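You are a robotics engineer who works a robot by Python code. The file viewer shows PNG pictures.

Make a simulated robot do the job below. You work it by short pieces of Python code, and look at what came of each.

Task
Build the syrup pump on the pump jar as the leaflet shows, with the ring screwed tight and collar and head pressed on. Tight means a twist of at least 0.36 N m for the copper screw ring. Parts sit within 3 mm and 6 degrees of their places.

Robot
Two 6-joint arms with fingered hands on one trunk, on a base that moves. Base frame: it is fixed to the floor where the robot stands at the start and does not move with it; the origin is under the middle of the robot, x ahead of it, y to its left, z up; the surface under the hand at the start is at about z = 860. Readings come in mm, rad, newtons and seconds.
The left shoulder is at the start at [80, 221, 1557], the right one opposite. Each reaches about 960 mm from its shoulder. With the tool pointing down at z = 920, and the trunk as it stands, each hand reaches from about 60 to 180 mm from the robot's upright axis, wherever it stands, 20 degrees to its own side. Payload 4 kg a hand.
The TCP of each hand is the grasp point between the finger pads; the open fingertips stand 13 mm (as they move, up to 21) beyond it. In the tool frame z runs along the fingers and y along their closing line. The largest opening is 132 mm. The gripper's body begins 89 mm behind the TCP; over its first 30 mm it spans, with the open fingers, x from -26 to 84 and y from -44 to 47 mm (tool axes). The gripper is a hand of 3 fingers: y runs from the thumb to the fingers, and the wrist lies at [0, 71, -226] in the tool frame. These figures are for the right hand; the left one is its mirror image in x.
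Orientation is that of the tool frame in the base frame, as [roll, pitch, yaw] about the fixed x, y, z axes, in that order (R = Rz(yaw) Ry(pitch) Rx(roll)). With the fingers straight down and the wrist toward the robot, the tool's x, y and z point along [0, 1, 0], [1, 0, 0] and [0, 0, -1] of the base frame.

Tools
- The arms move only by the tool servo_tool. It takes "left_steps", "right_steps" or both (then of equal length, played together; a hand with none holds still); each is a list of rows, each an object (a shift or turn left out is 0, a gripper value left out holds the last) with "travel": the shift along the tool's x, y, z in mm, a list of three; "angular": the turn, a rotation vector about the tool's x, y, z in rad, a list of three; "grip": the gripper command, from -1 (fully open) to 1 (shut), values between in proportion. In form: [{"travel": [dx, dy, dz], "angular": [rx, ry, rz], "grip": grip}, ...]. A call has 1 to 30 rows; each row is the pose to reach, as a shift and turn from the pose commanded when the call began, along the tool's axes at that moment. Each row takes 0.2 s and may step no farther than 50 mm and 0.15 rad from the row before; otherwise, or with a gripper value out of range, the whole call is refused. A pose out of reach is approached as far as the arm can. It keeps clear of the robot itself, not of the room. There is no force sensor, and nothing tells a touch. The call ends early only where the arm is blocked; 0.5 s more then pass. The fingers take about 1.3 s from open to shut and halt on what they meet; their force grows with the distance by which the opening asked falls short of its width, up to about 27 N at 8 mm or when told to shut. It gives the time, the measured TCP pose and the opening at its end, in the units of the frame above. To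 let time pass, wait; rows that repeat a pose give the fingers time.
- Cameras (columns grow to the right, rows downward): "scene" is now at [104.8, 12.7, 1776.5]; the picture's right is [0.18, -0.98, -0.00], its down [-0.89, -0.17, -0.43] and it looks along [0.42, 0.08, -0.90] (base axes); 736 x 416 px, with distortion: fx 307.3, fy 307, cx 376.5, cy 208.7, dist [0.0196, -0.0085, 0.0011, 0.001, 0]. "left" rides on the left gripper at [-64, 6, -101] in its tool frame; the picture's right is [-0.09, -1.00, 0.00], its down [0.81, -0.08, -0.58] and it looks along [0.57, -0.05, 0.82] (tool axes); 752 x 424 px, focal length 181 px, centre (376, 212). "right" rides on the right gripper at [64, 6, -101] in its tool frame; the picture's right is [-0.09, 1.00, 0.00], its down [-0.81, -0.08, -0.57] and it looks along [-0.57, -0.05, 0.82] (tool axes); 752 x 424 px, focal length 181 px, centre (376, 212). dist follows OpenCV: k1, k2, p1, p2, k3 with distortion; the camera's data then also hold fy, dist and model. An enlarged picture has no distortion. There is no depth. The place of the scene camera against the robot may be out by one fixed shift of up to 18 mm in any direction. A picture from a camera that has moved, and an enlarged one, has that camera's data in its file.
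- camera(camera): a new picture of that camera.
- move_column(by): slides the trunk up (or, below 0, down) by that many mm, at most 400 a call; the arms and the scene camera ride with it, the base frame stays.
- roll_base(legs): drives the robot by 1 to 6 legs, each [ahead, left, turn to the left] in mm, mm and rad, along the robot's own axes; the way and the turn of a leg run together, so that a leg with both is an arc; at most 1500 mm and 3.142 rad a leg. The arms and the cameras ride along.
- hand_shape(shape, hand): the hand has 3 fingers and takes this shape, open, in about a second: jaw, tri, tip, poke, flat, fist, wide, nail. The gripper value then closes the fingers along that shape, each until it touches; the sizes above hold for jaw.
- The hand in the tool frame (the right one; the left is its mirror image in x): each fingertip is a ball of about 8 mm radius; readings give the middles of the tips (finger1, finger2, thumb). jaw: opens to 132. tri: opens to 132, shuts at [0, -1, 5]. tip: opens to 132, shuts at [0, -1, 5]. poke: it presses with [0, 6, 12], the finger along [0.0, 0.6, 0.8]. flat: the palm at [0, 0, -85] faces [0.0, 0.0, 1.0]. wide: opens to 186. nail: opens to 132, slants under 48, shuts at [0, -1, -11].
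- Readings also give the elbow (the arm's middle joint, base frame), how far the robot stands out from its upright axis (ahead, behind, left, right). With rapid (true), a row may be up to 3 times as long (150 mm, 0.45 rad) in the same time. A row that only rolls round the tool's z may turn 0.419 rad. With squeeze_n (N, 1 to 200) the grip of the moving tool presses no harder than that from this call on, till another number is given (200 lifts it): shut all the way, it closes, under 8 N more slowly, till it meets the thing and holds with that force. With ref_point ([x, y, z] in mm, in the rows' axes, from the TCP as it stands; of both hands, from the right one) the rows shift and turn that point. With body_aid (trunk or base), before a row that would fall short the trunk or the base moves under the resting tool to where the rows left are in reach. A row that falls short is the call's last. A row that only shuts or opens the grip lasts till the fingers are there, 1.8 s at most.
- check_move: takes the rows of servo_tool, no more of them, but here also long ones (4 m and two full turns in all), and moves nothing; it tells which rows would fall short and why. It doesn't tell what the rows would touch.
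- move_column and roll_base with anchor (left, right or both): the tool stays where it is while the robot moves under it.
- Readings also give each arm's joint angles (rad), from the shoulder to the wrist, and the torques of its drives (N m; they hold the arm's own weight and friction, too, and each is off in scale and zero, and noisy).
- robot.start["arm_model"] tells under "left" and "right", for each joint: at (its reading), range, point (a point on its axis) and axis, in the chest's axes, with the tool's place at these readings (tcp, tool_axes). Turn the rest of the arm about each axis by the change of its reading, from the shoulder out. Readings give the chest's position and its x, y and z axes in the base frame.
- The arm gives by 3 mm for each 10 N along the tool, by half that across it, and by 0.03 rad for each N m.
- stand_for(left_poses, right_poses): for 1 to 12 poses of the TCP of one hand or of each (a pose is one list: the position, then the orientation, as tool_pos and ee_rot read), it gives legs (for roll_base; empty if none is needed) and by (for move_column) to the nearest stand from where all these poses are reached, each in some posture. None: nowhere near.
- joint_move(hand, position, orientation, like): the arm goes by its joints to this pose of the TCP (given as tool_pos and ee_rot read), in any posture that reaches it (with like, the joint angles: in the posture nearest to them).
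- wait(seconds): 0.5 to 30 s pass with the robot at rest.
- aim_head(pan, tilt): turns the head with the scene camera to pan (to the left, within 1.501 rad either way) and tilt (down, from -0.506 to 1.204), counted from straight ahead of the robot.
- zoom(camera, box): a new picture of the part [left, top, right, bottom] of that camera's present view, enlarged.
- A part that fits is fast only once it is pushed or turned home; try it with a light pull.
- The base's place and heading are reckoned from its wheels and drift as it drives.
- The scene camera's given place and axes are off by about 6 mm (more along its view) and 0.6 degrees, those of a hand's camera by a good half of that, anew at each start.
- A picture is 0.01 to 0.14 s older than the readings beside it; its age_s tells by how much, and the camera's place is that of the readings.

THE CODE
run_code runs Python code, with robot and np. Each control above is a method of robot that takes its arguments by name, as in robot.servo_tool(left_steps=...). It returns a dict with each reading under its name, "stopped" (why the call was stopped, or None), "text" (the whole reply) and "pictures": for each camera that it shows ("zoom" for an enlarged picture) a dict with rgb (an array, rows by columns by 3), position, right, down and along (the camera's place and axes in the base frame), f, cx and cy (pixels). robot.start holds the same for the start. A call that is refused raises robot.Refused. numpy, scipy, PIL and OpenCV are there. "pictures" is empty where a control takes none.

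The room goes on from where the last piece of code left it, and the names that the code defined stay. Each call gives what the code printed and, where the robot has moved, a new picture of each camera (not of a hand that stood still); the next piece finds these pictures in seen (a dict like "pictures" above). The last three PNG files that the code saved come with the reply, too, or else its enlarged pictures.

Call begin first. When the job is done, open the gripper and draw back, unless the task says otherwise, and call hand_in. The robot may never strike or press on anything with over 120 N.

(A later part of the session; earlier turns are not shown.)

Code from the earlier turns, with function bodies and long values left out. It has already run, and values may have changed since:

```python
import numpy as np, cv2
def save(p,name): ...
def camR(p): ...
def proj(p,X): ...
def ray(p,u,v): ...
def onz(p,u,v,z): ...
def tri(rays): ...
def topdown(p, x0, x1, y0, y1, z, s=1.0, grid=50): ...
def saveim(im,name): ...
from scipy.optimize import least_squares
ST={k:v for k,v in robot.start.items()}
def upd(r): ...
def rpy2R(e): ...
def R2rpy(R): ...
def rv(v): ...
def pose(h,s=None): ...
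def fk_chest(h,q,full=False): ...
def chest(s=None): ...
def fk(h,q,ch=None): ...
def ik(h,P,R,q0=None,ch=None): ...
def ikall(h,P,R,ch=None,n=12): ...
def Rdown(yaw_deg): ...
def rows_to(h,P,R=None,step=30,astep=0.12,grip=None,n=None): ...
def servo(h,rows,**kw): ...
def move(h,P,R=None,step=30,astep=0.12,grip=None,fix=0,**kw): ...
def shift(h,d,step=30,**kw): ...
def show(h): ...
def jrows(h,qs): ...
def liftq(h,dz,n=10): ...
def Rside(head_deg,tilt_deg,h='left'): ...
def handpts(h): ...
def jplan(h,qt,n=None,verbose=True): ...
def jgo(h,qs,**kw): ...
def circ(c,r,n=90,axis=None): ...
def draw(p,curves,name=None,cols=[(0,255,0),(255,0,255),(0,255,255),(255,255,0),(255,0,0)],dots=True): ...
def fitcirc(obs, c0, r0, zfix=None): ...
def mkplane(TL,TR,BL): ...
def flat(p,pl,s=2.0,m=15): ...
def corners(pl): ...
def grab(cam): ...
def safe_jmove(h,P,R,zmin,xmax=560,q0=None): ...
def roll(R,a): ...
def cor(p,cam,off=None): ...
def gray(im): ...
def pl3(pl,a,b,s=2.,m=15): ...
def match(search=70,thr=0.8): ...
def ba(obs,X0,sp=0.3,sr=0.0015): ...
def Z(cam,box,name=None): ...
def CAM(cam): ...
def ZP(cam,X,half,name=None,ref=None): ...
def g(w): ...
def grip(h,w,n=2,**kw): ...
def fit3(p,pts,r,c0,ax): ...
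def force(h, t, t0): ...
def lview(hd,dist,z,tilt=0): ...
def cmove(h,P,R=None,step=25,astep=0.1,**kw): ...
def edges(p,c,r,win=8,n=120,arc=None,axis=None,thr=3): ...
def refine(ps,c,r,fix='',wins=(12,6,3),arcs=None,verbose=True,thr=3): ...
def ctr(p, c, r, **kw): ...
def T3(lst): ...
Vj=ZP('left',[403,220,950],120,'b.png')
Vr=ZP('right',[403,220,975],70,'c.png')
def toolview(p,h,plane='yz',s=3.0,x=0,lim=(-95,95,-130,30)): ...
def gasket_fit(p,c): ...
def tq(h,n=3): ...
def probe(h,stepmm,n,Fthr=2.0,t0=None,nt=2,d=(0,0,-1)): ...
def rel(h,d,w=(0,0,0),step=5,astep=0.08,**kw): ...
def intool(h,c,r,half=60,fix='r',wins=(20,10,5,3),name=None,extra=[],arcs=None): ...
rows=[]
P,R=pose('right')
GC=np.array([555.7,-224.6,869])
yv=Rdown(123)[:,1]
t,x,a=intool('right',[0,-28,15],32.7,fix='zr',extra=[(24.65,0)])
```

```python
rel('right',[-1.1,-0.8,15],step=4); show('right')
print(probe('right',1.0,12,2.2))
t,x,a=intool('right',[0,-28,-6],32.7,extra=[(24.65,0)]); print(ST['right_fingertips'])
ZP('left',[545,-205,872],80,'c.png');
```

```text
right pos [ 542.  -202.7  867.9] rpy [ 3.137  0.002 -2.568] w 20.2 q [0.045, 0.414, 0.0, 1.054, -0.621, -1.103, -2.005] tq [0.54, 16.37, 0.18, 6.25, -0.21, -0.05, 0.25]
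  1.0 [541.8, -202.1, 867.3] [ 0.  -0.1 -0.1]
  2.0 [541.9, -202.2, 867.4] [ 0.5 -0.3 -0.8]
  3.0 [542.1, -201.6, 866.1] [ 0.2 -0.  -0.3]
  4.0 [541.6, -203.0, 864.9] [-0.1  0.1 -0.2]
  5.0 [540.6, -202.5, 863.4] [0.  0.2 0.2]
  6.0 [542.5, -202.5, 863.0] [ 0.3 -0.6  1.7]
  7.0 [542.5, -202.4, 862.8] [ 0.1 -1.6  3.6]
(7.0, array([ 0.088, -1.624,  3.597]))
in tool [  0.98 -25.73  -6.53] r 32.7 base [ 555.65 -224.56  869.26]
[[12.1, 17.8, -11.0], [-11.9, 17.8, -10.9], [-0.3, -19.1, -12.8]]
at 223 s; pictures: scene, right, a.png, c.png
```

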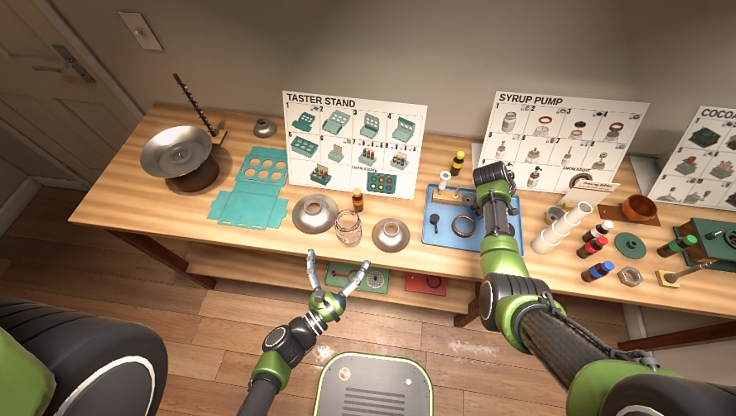

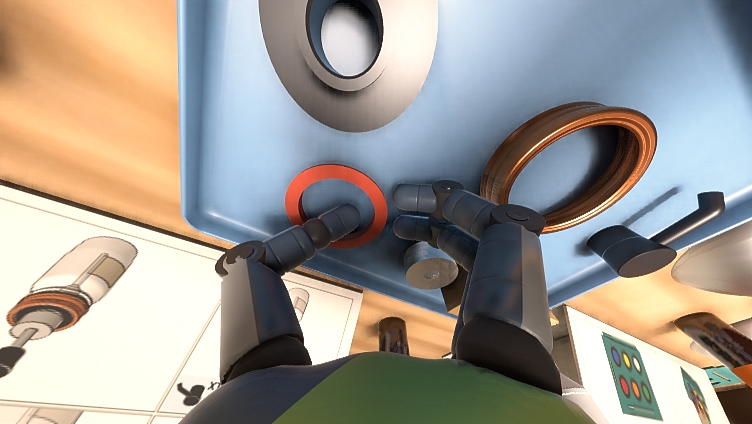

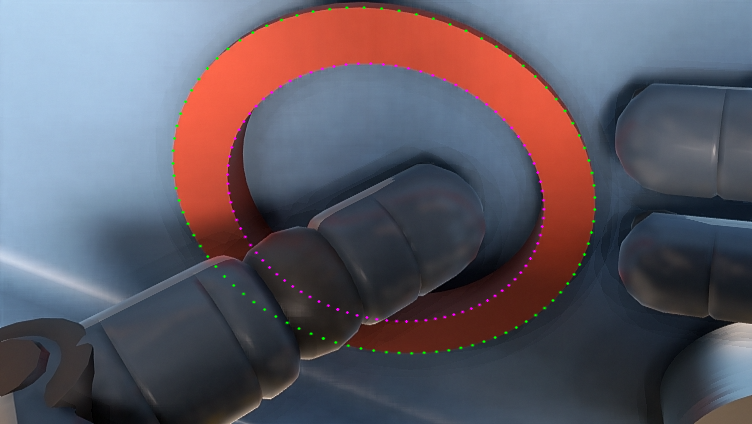

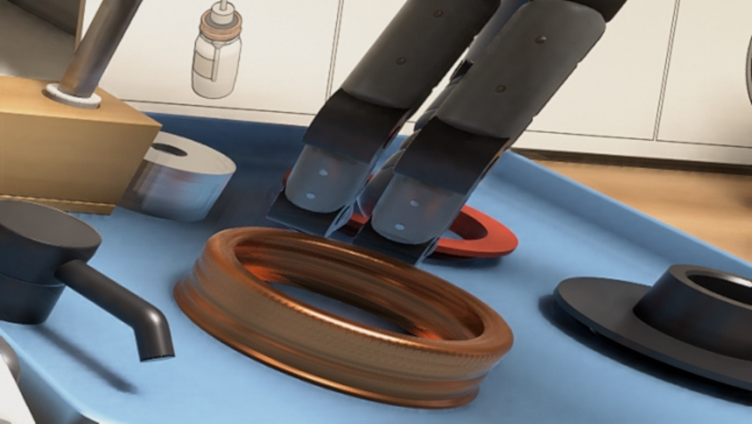

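```python
rel('right',[0,0,-1.0])
grip('right',0,n=2,squeeze_n=5)
a=ZP('right',[548,-212,869],60,'b.png')
rel('right',[0,0,-12],step=4); print(ST['right_gripper_width'],ST['right_fingertips'])
a=ZP('right',[548,-212,880],60,'a.png')
ZP('left',[548,-212,880],80,'c.png');
```

```text
right width 3.1 tips [[10.9, 8.0, -10.5], [-12.0, 7.7, -11.0], [0.4, -9.1, -12.1]]
0.2 [[11.8, 7.9, -12.6], [-11.8, 6.3, -11.4], [-0.2, -8.2, -12.5]]
at 226 s; pictures: scene, right, b.png, a.png, c.png
```

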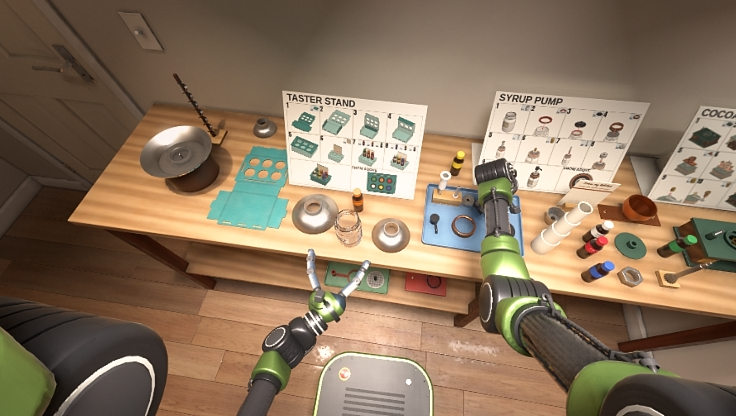

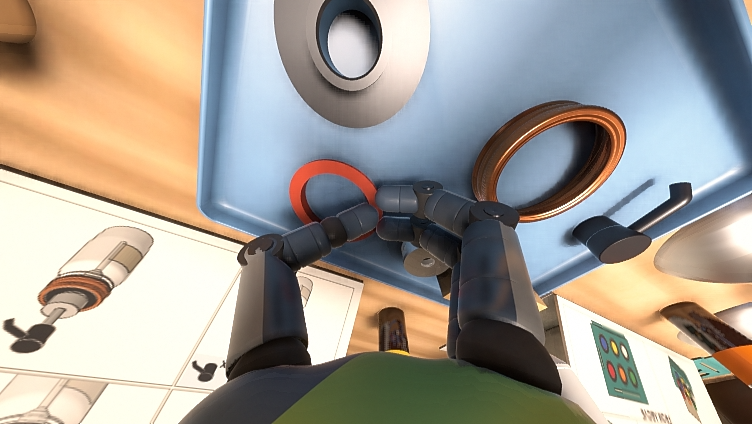

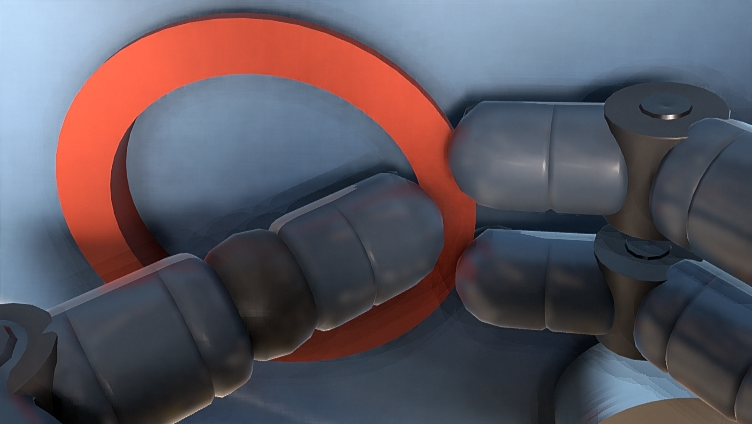

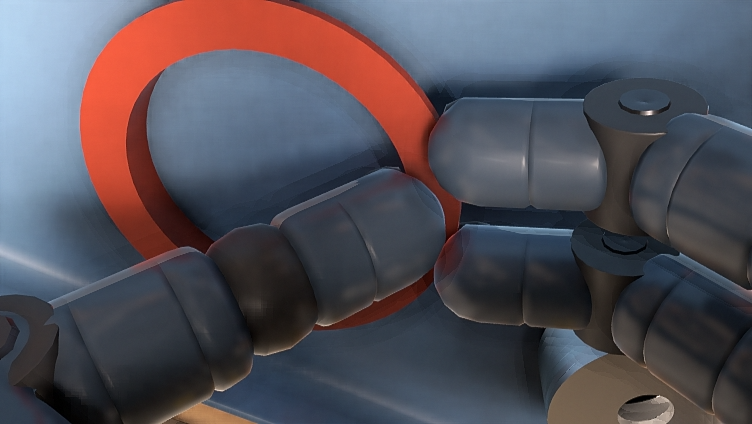

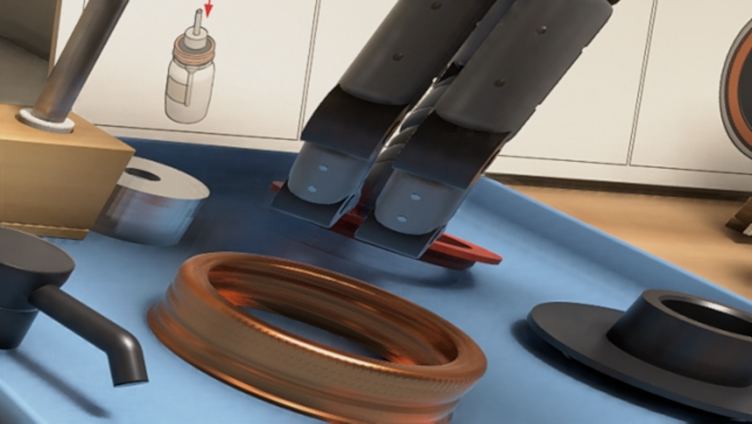

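```python
def unit(v): v=np.array(v,float); return v/np.linalg.norm(v)
def refine3(ps,c,axis,rs,wins=(14,8,4,2),arcs=None,thr=3,verbose=True):
    # concentric circles rs=[(radius,dz along axis)] with a free axis
    x=np.r_[c,np.array(axis[:2])/axis[2]].astype(float)
    for w in wins:
        ax=unit([x[3],x[4],1]); RY=[]
        for i,p in enumerate(ps):
            for r,dz in rs:
                es=edges(p,x[:3]+ax*dz,r,w,axis=ax,thr=thr)
                if len(es): RY.append((np.array(p['position']),np.array([ray(p,*e)[1] for e in es]),r,dz))
        def f(x):
            ax=unit([x[3],x[4],1]); out=[]
            for o,D,r,dz in RY:
                c=x[:3]+ax*dz; X=o+D*(((c-o)@ax)/(D@ax))[:,None]; out.append(np.linalg.norm(X-c,axis=1)-r)
            return np.concatenate(out)
        s=least_squares(f,x,loss='cauchy',f_scale=0.1,x_scale=[1,1,1,.03,.03]); x=s.x
    ax=unit([x[3],x[4],1])
    if verbose: print('  c',x[:3].round(2),'axis',ax,'tilt',np.degrees(np.arccos(ax[2])).round(1),'med',np.median(np.abs(s.fun)).round(3))
    return x[:3],ax
def fitpts3(obs,c,axis):
    # obs: (picture, radius, points)
    def f(x):
        ax=unit([x[3],x[4],1]); out=[]
        for p,r,pts in obs:
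            for u,v in pts:
                o,d=ray(p,u,v); out.append(np.linalg.norm(o+d*((x[:3]-o)@ax)/(d@ax)-x[:3])-r)
        return out
    s=least_squares(f,np.r_[c,np.array(axis[:2])/axis[2]]); print(np.round(s.fun,2)); return s.x[:3],unit([s.x[3],s.x[4],1])
c,ax=fitpts3([(a,32.7,[(80,120),(110,35),(180,0),(130,240),(350,327),(430,280),(330,32)]),(a,24.65,[(127,140),(160,75),(230,49),(320,78),(400,165),(170,235)])],[556,-224,875],[0.1,-0.15,1]); print(c,ax)
a=ZP('right',c,75); c,ax=refine3([a],c,ax,[(32.7,0),(24.65,0)],wins=(5,3,2))
draw(a,[circ(c,32.7,axis=ax),circ(c,24.65,axis=ax)],'a.png'); print('lowest skirt',circ(c-7*ax,27.5,axis=ax)[:,2].min())
```

```text
[ 0.05  0.42  0.23  0.36  0.18 -0.3  -0.53 -0.25 -0.49  0.3  -0.05  0.3  -0.42]
[ 557.254 -228.912  872.614] [ 0.116 -0.168  0.979]
  c [ 556.85 -228.57  872.89] axis [ 0.089 -0.153  0.984] tilt 10.2 med 0.003
lowest skirt 861.1357606448893
at 226 s; pictures: a.png
```

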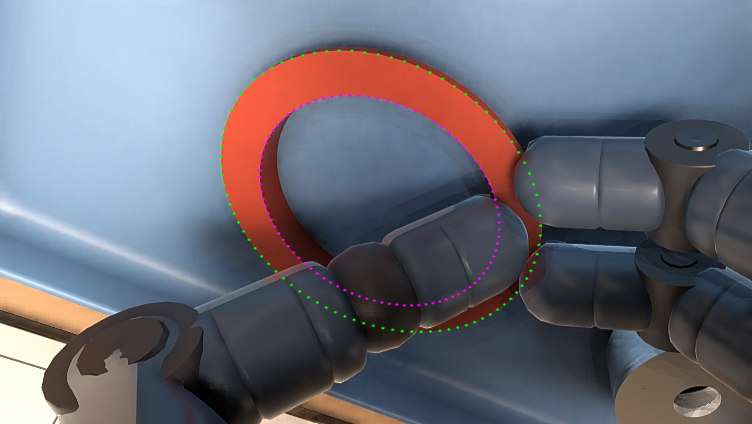

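```python
def gasket_pose(c,ax,name='a.png',wins=(25,14,8,4,2)):
    a=ZP('right',c,80); c,ax=refine3([a],c,ax,[(32.7,0),(24.65,0)],wins=wins)
    draw(a,[circ(c,32.7,axis=ax),circ(c,24.65,axis=ax)],name); print('lowest skirt',circ(c-7*ax,27.5,axis=ax)[:,2].min().round(1), 'w',ST['right_gripper_width'])
    return c,ax
rel('right',[0,0,-5],step=2.5); c,ax=gasket_pose(c+[0,0,2.5],ax+[0.03,-0.05,0],'b.png')
rel('right',[0,0,-5],step=2.5); c,ax=gasket_pose(c+[0,0,2.5],ax+[0.03,-0.05,0])
ZP('left',[548,-212,880],80,'c.png');
```

```text
c [ 557.32 -226.96  877.42] axis [ 0.112 -0.208  0.972] tilt 13.7 med 0.005
lowest skirt 864.1 w 0.2
  c [ 556.67 -228.87  881.44] axis [ 0.111 -0.209  0.972] tilt 13.7 med 0.005
lowest skirt 868.1 w 0.2
at 228 s; pictures: scene, right, b.png, a.png, c.png
```

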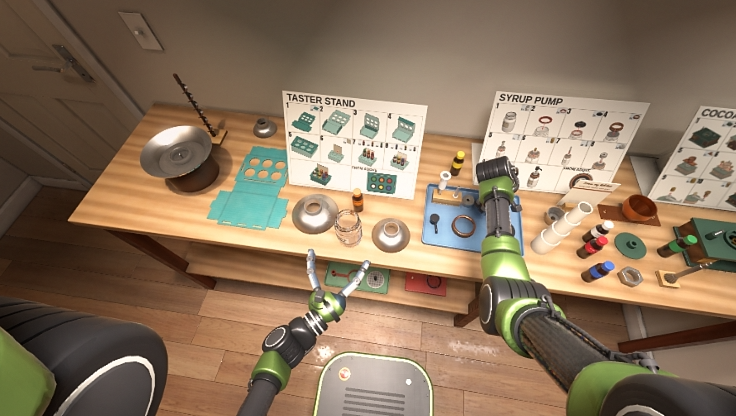

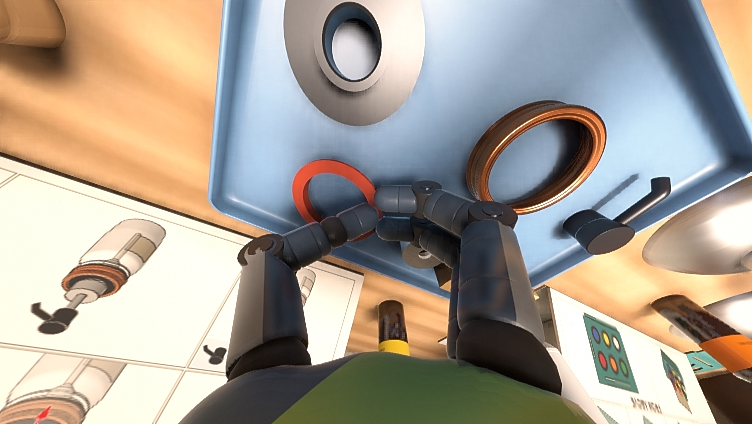

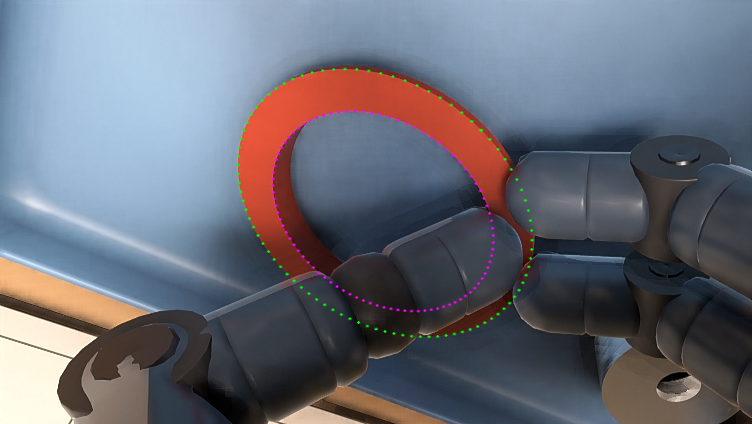

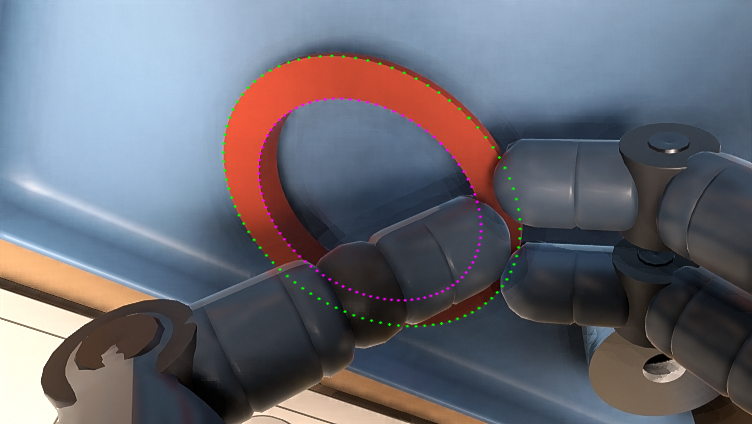

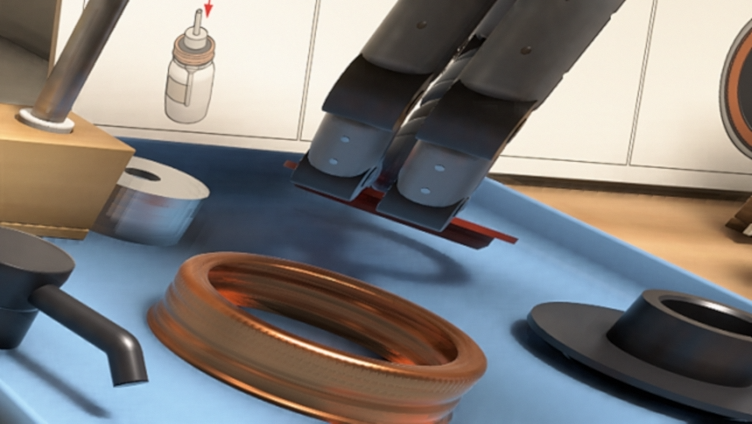

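```python
P,R=pose('right'); g_in=R.T@(c-P); g_ax=R.T@ax; print(g_in,g_ax)
Rg=Rdown(165)@rv([np.radians(9.5),0,0]); print('gasket axis there',Rg@g_ax)
Pg=np.array([404,220,979+25])-Rg@g_in; print(Pg,ik('right',Pg,Rg))
cmove('right',[520,-200,950],step=12); 
cmove('right',[460,-130,1025],Rdown(135),step=18)
cmove('right',Pg+[0,0,15],Rg,step=22); cmove('right',Pg,Rg,step=6); show('right')
P,R=pose('right'); c,ax=gasket_pose(P+R@g_in,R@g_ax); print(R.T@(c-P),R.T@ax)
ZP('left',[404,220,990],70,'c.png');
```

```text
[  1.398 -31.349   1.674] [ 0.016 -0.233 -0.972]
gasket axis there [ 0.063 -0.034  0.997]
[ 374.229  229.424 1000.477] (array([-0.912,  0.281,  0.   ,  1.59 , -0.78 , -1.482, -2.056]), np.float64(4.287066334854082e-05))
right pos [ 373.6  228.  1000.7] rpy [-2.969 -0.009 -1.831] w 0.2 q [-0.918, 0.272, 0.0, 1.602, -0.792, -1.489, -2.059] tq [0.43, 12.53, 0.48, 6.75, -0.37, 0.09, 0.32]
  c [ 402.86  219.31 1001.95] axis [ 0.044 -0.063  0.997] tilt 4.4 med 0.027
lowest skirt 992.9 w 0.2
[  0.884 -30.267   4.02 ] [ 0.058 -0.229 -0.972]
at 237 s; pictures: scene, right, a.png, c.png
```

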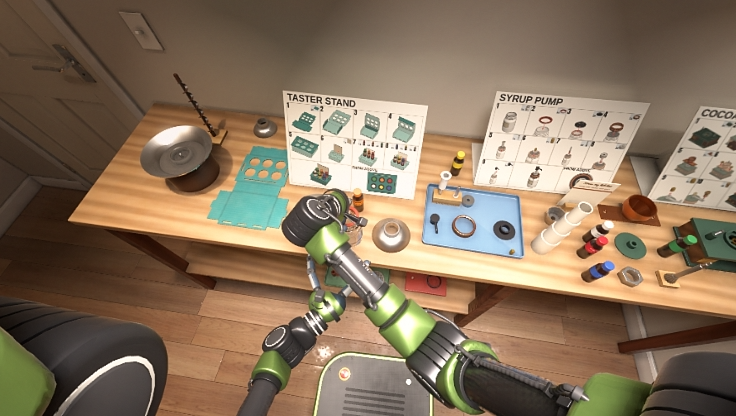

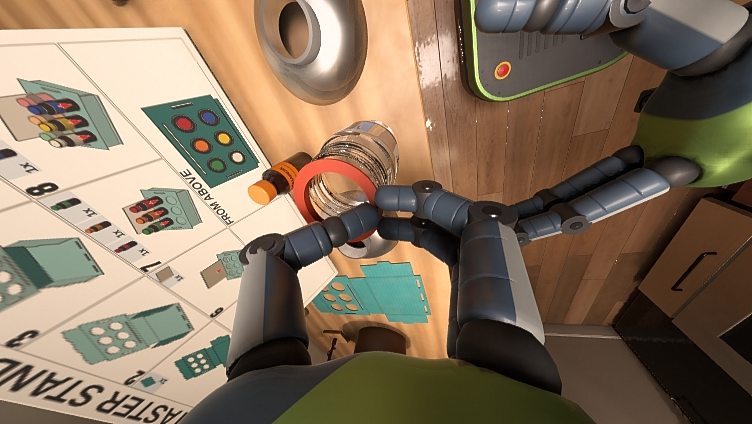

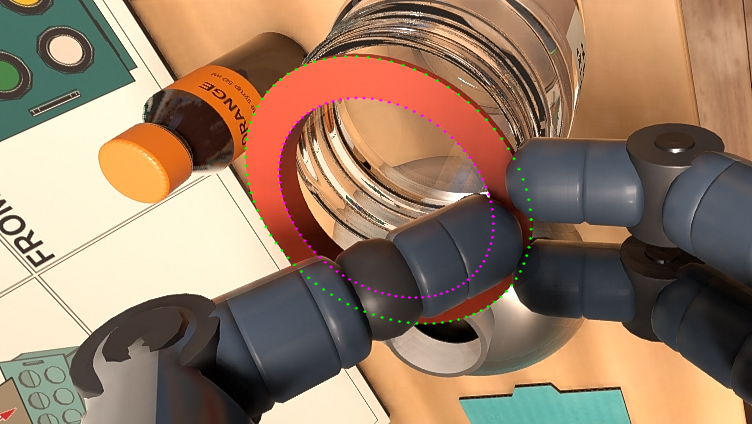

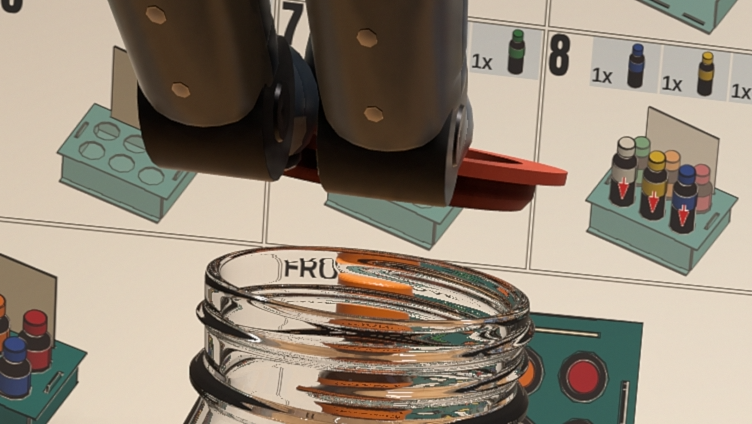

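```python
def vview(p,X,hw,z0,z1,s=8,grid=5,lines=()):
    X=np.array([X[0],X[1],0.]); f=X-np.array(p['position']); f[2]=0; f=unit(f); rt=np.array([f[1],-f[0],0])
    a,b=np.meshgrid((np.arange(int(2*hw*s))+.5)/s-hw,z1-(np.arange(int((z1-z0)*s))+.5)/s)
    L=X+a.reshape(-1,1)*rt+b.reshape(-1,1)*np.array([0,0,1.]); uv=proj(p,L).astype(np.float32)-.5
    im=cv2.remap(np.ascontiguousarray(p['rgb']).astype(np.uint8),uv[:,0].reshape(a.shape),uv[:,1].reshape(a.shape),cv2.INTER_CUBIC)
    raw=im.copy()
    for u in range(-int(hw//grid)*grid,int(hw)+1,grid):
        c=int((u+hw)*s); cv2.line(im,(c,0),(c,8),(0,255,255),1)
        if u%(2*grid)==0: cv2.putText(im,str(u),(c-8,20),0,0.4,(0,255,255),1)
    for z in range(int(np.ceil(z0/grid))*grid,int(z1),grid):
        r=int((z1-z)*s); cv2.line(im,(0,r),(8,r),(0,255,255),1)
        if z%(2*grid)==0: cv2.putText(im,str(z),(10,r+4),0,0.4,(0,255,255),1)
    for u in (0,)+tuple(lines)+tuple(-l for l in lines):
        c=int((u+hw)*s); im[::4,c]=(0,255,0)
    vview.raw=raw; vview.rt=rt; vview.f=f
    return im
pl=ZP('left',[404,220,985],80); saveim(vview(pl,[404,220],50,945,1020,9,lines=(31,)),'a.png'); print(vview.rt)
saveim(vview(Vj,[404,220],50,900,1000,8,lines=(31,37)),'b.png')
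x=refine([Vr],[404.5,219.5,979],31,fix='z',wins=(8,4,2),arcs=[[(20,200)]])
draw(Vr,[circ(x[:3],x[3]),circ(x[:3],28)],'c.png');
```

```text
[-0.092 -0.996  0.   ]
  c [404.82 217.69 979.  ] r 31.66 n [59] med 0.072
at 237 s; pictures: a.png, b.png, c.png
```

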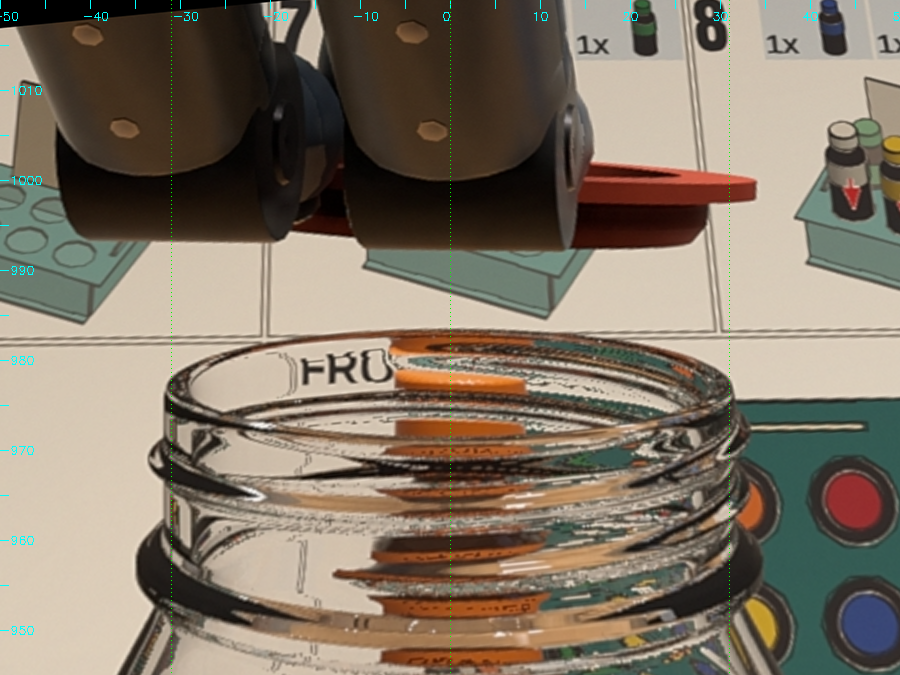

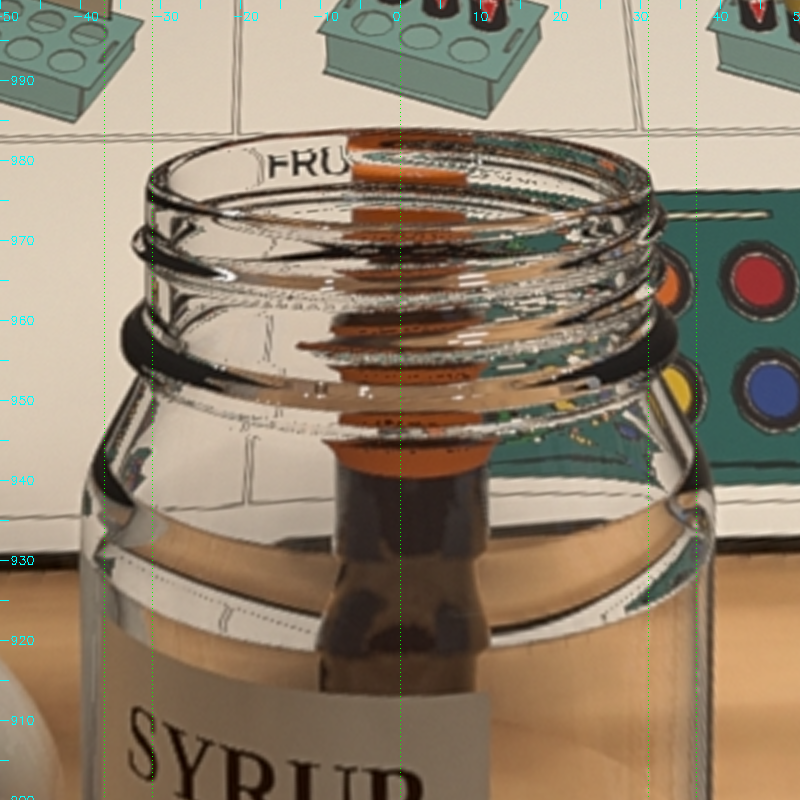

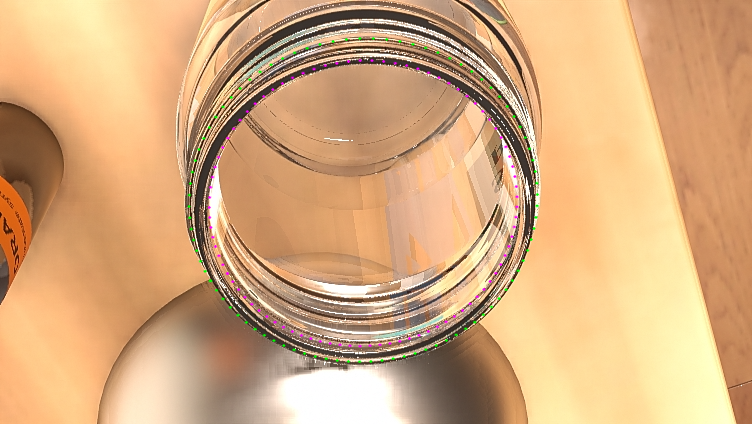

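```python
a=ZP('right',[404,220,965],85)
J=np.array([405,219.5])
draw(a,[circ([*J,978],31.3),circ([*J,978],28.3),circ([*J,956],34.5),circ([*J,930],39)],'a.png')
saveim(topdown(a,355,455,170,270,978,8,grid=10),'b.png')
```

```text
at 237 s; pictures: a.png, b.png
```

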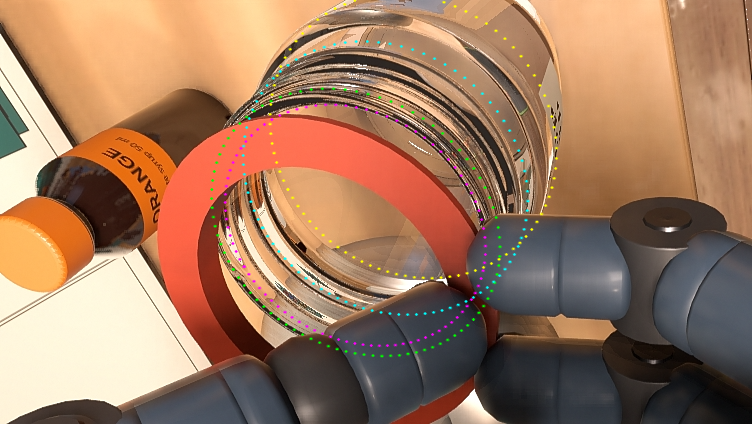

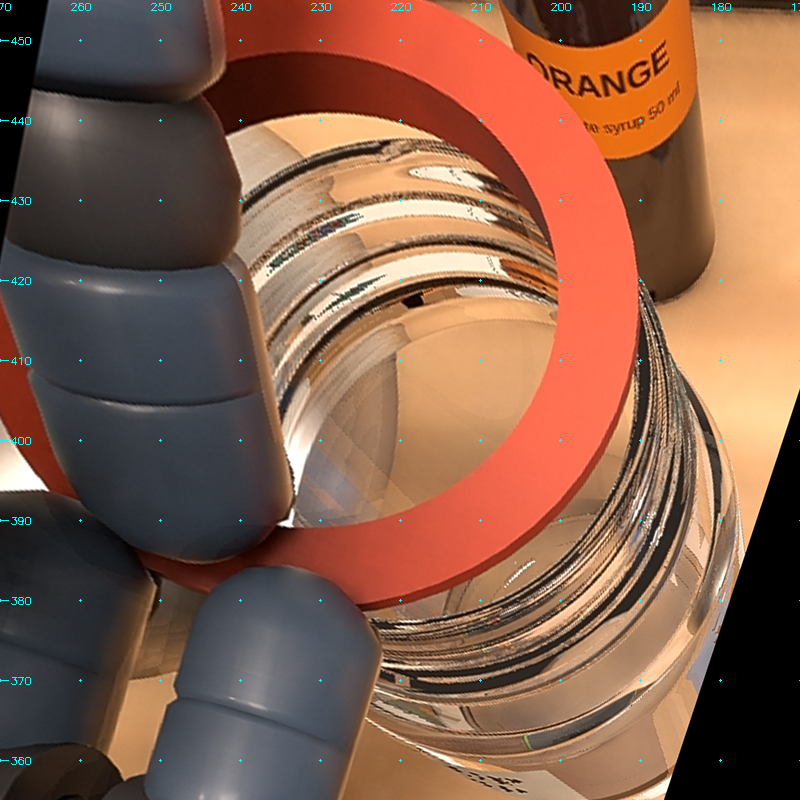

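```python
shift('right',[3.2,0.4,-13],step=3); show('right')
P,R=pose('right'); c,ax=gasket_pose(P+R@np.array([0.9,-30.3,4.0]),R@np.array([0.058,-0.229,-0.972]),wins=(10,5,3,2)); print(R.T@(c-P))
a=ZP('right',[404,220,975],75)
saveim(topdown(a,355,455,170,270,978,8,grid=10),'b.png')
pl=ZP('left',[404,220,985],80); saveim(vview(pl,[404,220],50,945,1020,9,lines=(31,)),'c.png')
```

```text
right pos [378.5 227.7 987.2] rpy [-2.969 -0.007 -1.831] w 0.2 q [-0.913, 0.272, 0.0, 1.564, -0.792, -1.459, -2.035] tq [-0.17, 13.28, 0.1, 6.53, -0.39, 0.11, 0.28]
  c [406.76 219.41 989.33] axis [ 0.055 -0.038  0.998] tilt 3.8 med 0.003
lowest skirt 980.5 w 0.2
[  0.758 -29.371   2.963]
at 239 s; pictures: scene, right, a.png, b.png, c.png
```

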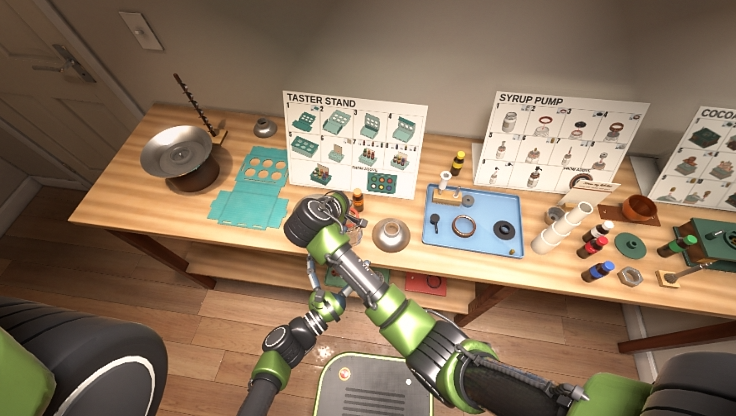

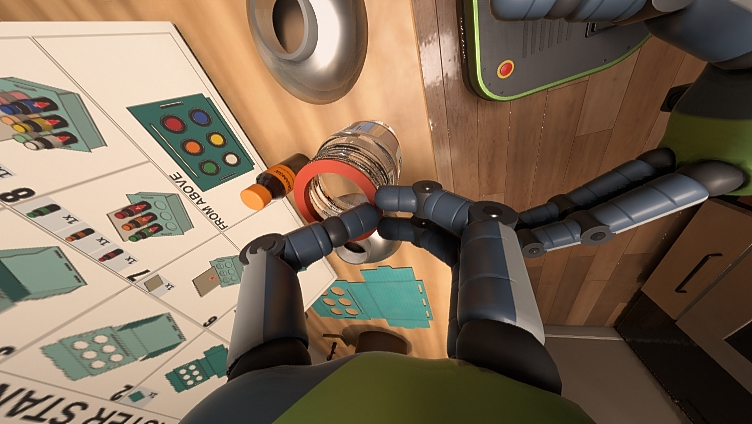

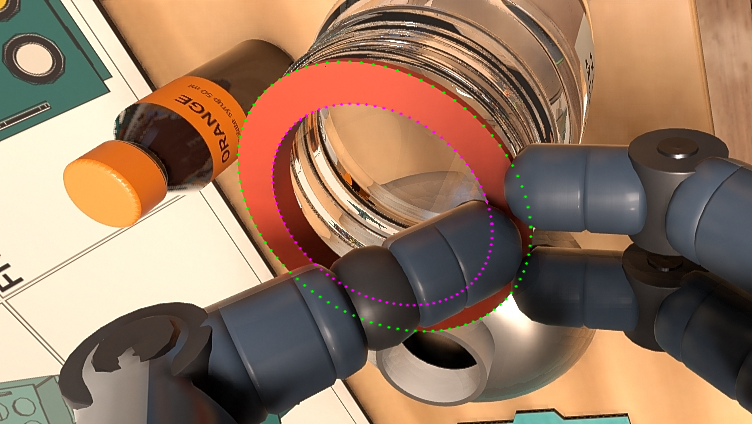

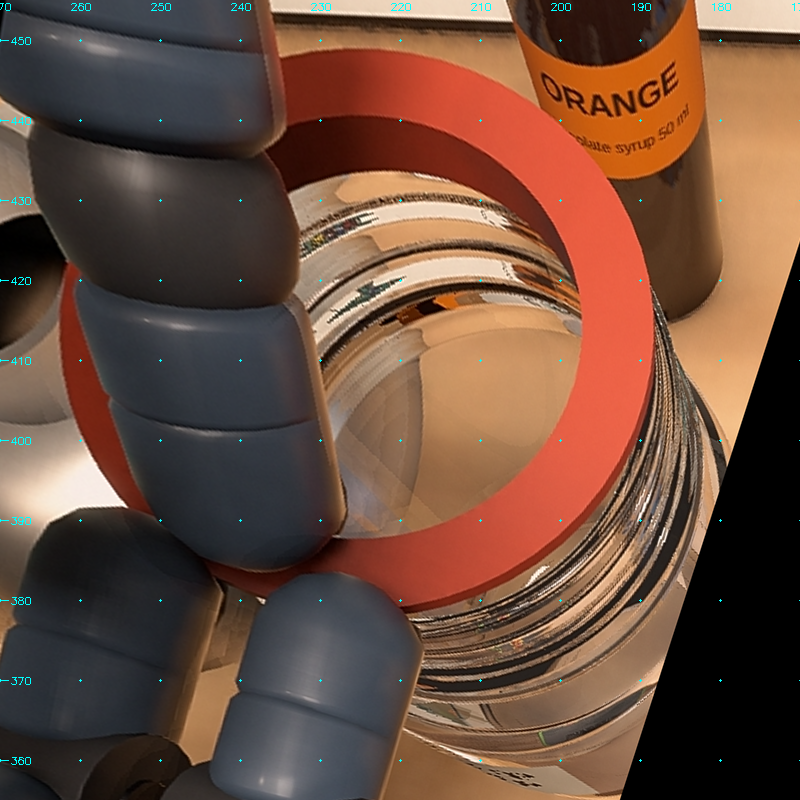

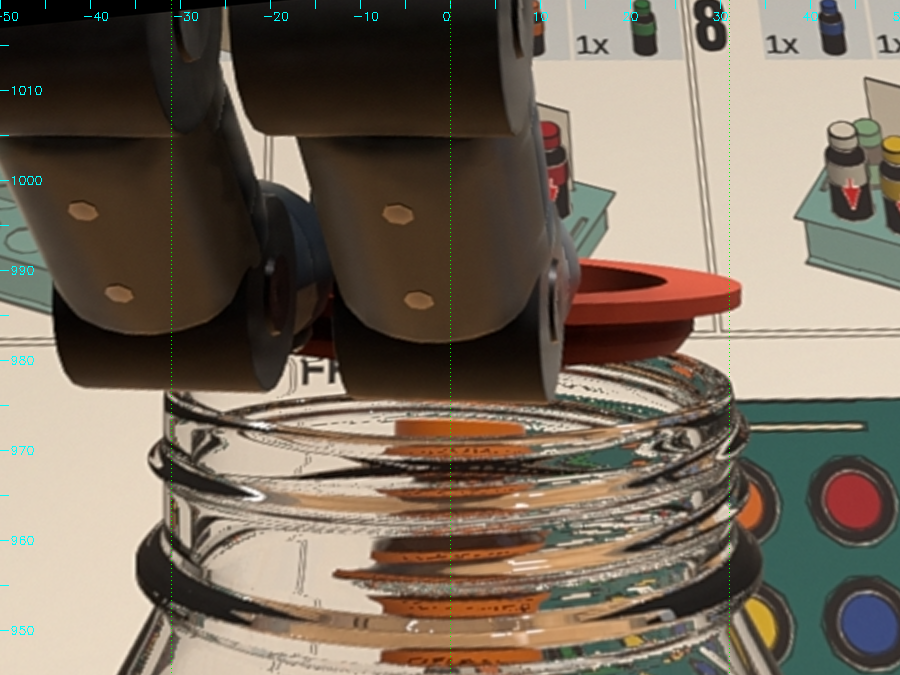

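```python
shift('right',[-0.5,-0.5,-2.5],step=3)
print(probe('right',1.0,8,1.5))
P,R=pose('right'); c,ax=gasket_pose(P+R@np.array([0.8,-29.5,3.0]),R@np.array([0.04,-0.229,-0.972]),wins=(14,8,5,3,2)); print(R.T@(c-P))
pl=ZP('left',[404,220,985],80); saveim(vview(pl,[404,220],50,945,1020,9,lines=(31,)),'c.png')
```

```text
1.0 [377.7, 227.4, 984.1] [-0.  -0.  -0.6]
  2.0 [377.7, 229.0, 981.9] [ 0.2 -0.1 -0.3]
  3.0 [377.4, 227.8, 981.8] [-0.1 -0.   0.2]
  4.0 [377.8, 229.0, 980.3] [-0.4  0.1  0.6]
  5.0 [376.7, 227.8, 980.2] [-0.2 -0.  -0.1]
  6.0 [376.2, 228.8, 979.3] [0.  0.1 0.3]
  7.0 [377.6, 227.9, 978.3] [-0.2 -0.1  0.5]
  8.0 [377.7, 227.9, 978.3] [ 0.4  0.1 -0.3]
(None, array([ 0.386,  0.098, -0.309]))
  c [404.45 219.58 980.46] axis [ 0.017 -0.012  1.   ] tilt 1.2 med 0.005
lowest skirt 972.9 w 0.2
[  1.168 -27.943   2.686]
at 248 s; pictures: scene, right, a.png, c.png
```

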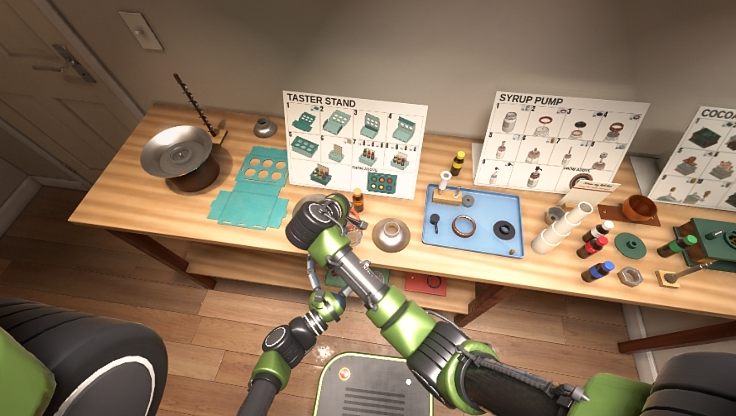

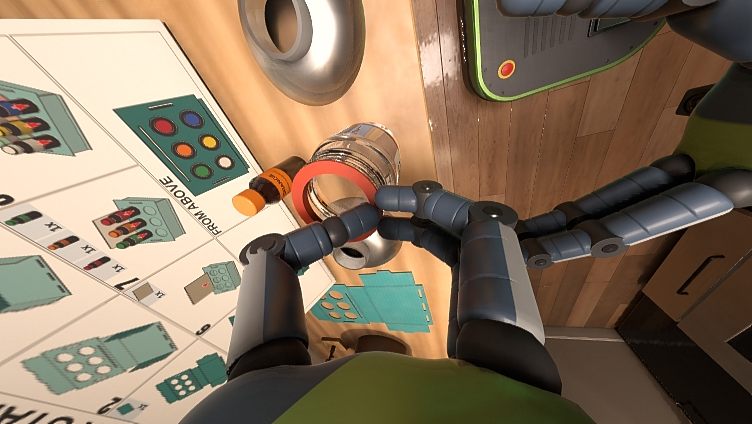

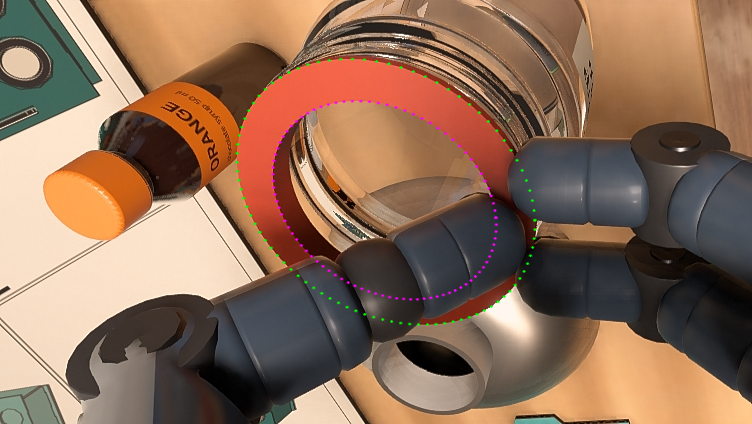

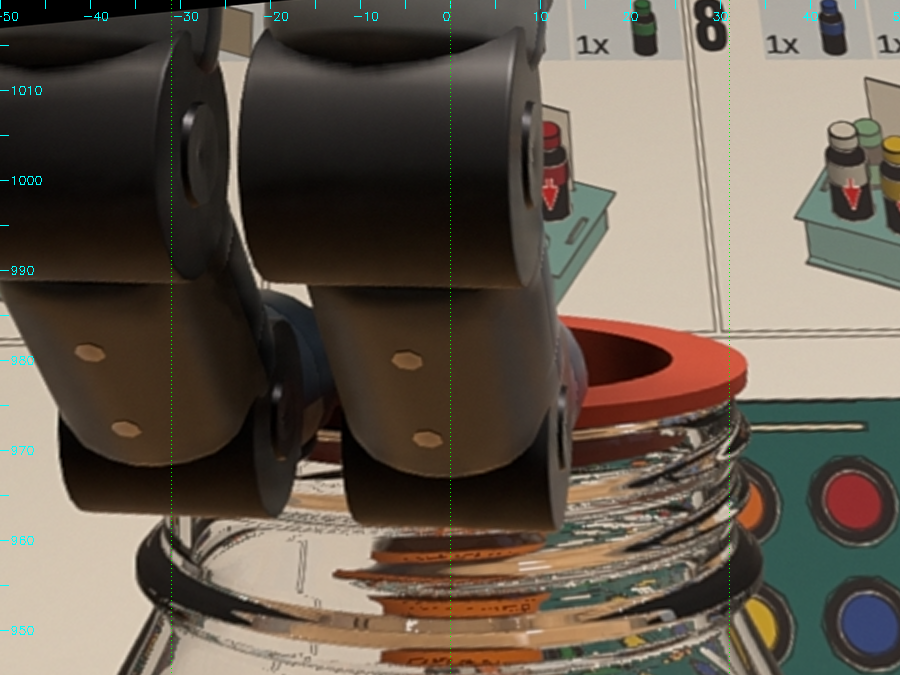

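```python
servo('right',[{'grip':g(w)} for w in (4,8,12,16,20,22,22)]); print(ST['right_gripper_width'])
shift('right',[0,0,12],step=3); shift('right',[0,0,35],step=8)
upd(robot.hand_shape(shape='jaw',hand='right'))
cmove('right',[405,219,1020],Rdown(165),step=10); show('right')
c,ax=gasket_pose(np.array([405,219.5,980]),np.array([0,0,1.]),wins=(20,10,5,3,2))
pl=ZP('left',[404,220,985],80); saveim(vview(pl,[404,220],50,945,1020,9,lines=(31,)),'c.png')
```

```text
21.7
right pos [ 405.1  220.4 1020.3] rpy [ 3.135  0.    -1.835] w 131.8 q [-0.787, 0.372, 0.0, 1.564, -0.588, -1.55, -2.192] tq [0.97, 14.22, 0.48, 6.8, -0.03, 0.05, 0.21]
  c [404.42 219.21 980.14] axis [-0.     0.004  1.   ] tilt 0.2 med 0.002
lowest skirt 973.0 w 131.8
at 256 s; pictures: scene, right, a.png, c.png
```

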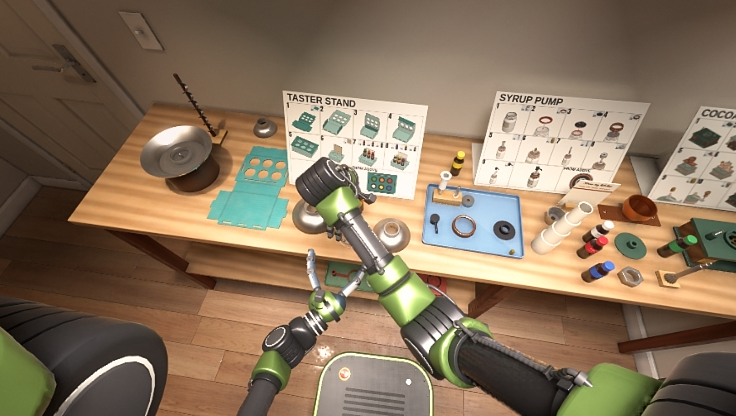

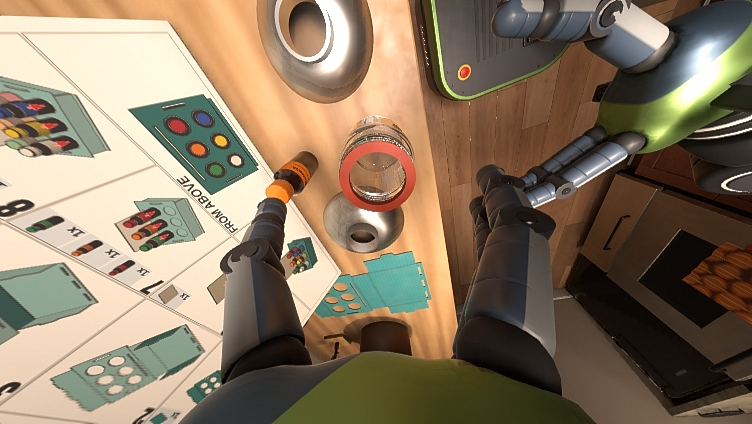

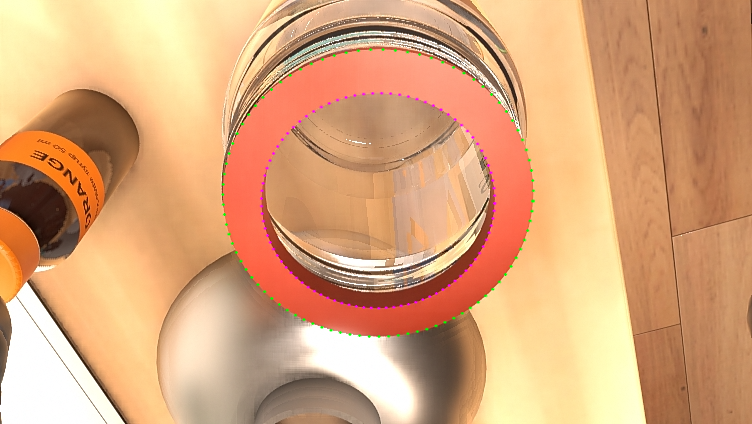

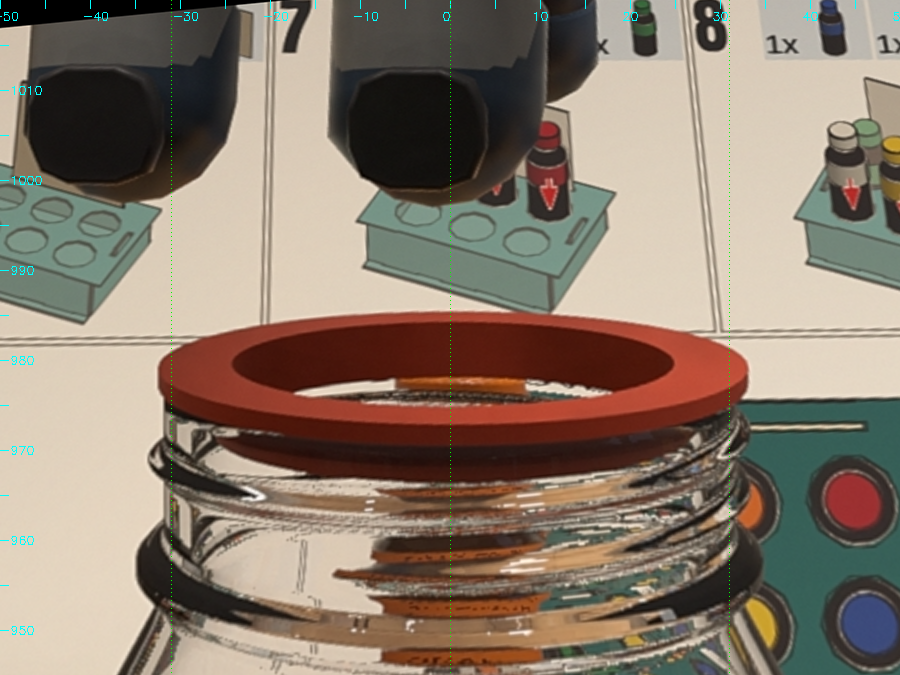

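```python
pl=ZP('left',[475,-250,875],110); saveim(vview(pl,[475,-250],50,850,900,9,lines=(16,33)),'c.png')
sc=ZP('scene',[440,-350,980],230); 
TUBE=np.array([432,-349.]); draw(sc,[circ([*TUBE,861],27),circ([*TUBE,1098],18),circ([*TUBE,980],24)],'b.png')
cmove('right',[450,-100,1030],Rdown(125),step=30)
grip('right',46)
cmove('right',[475,-240,980],Rdown(110),step=20)
cmove('right',[475,-250,910],Rdown(110),step=12); show('right')
a=ZP('right',[475,-250,875],60); x=refine([a],[475,-250,883.5],12.4,fix='z',wins=(20,10,5,3))
draw(a,[circ(x[:3],x[3]),circ(x[:3],16),circ(x[:3]-[0,0,14],33)],'a.png');
```

```text
right width 45.1 tips [[12.1, 31.3, 5.1], [-11.7, 31.2, 4.7], [0.1, -32.2, 4.1]]
right pos [ 476.6 -249.3  910.8] rpy [-3.137  0.001 -2.793] w 46.2 q [0.129, 0.248, 0.0, 1.419, -0.628, -1.344, -2.004] tq [0.45, 11.88, 0.75, 6.0, -0.18, -0.04, 0.23]
  c [ 476.25 -249.75  883.5 ] r 11.5 n [120] med 0.003
at 265 s; pictures: scene, right, c.png, b.png, a.png
```

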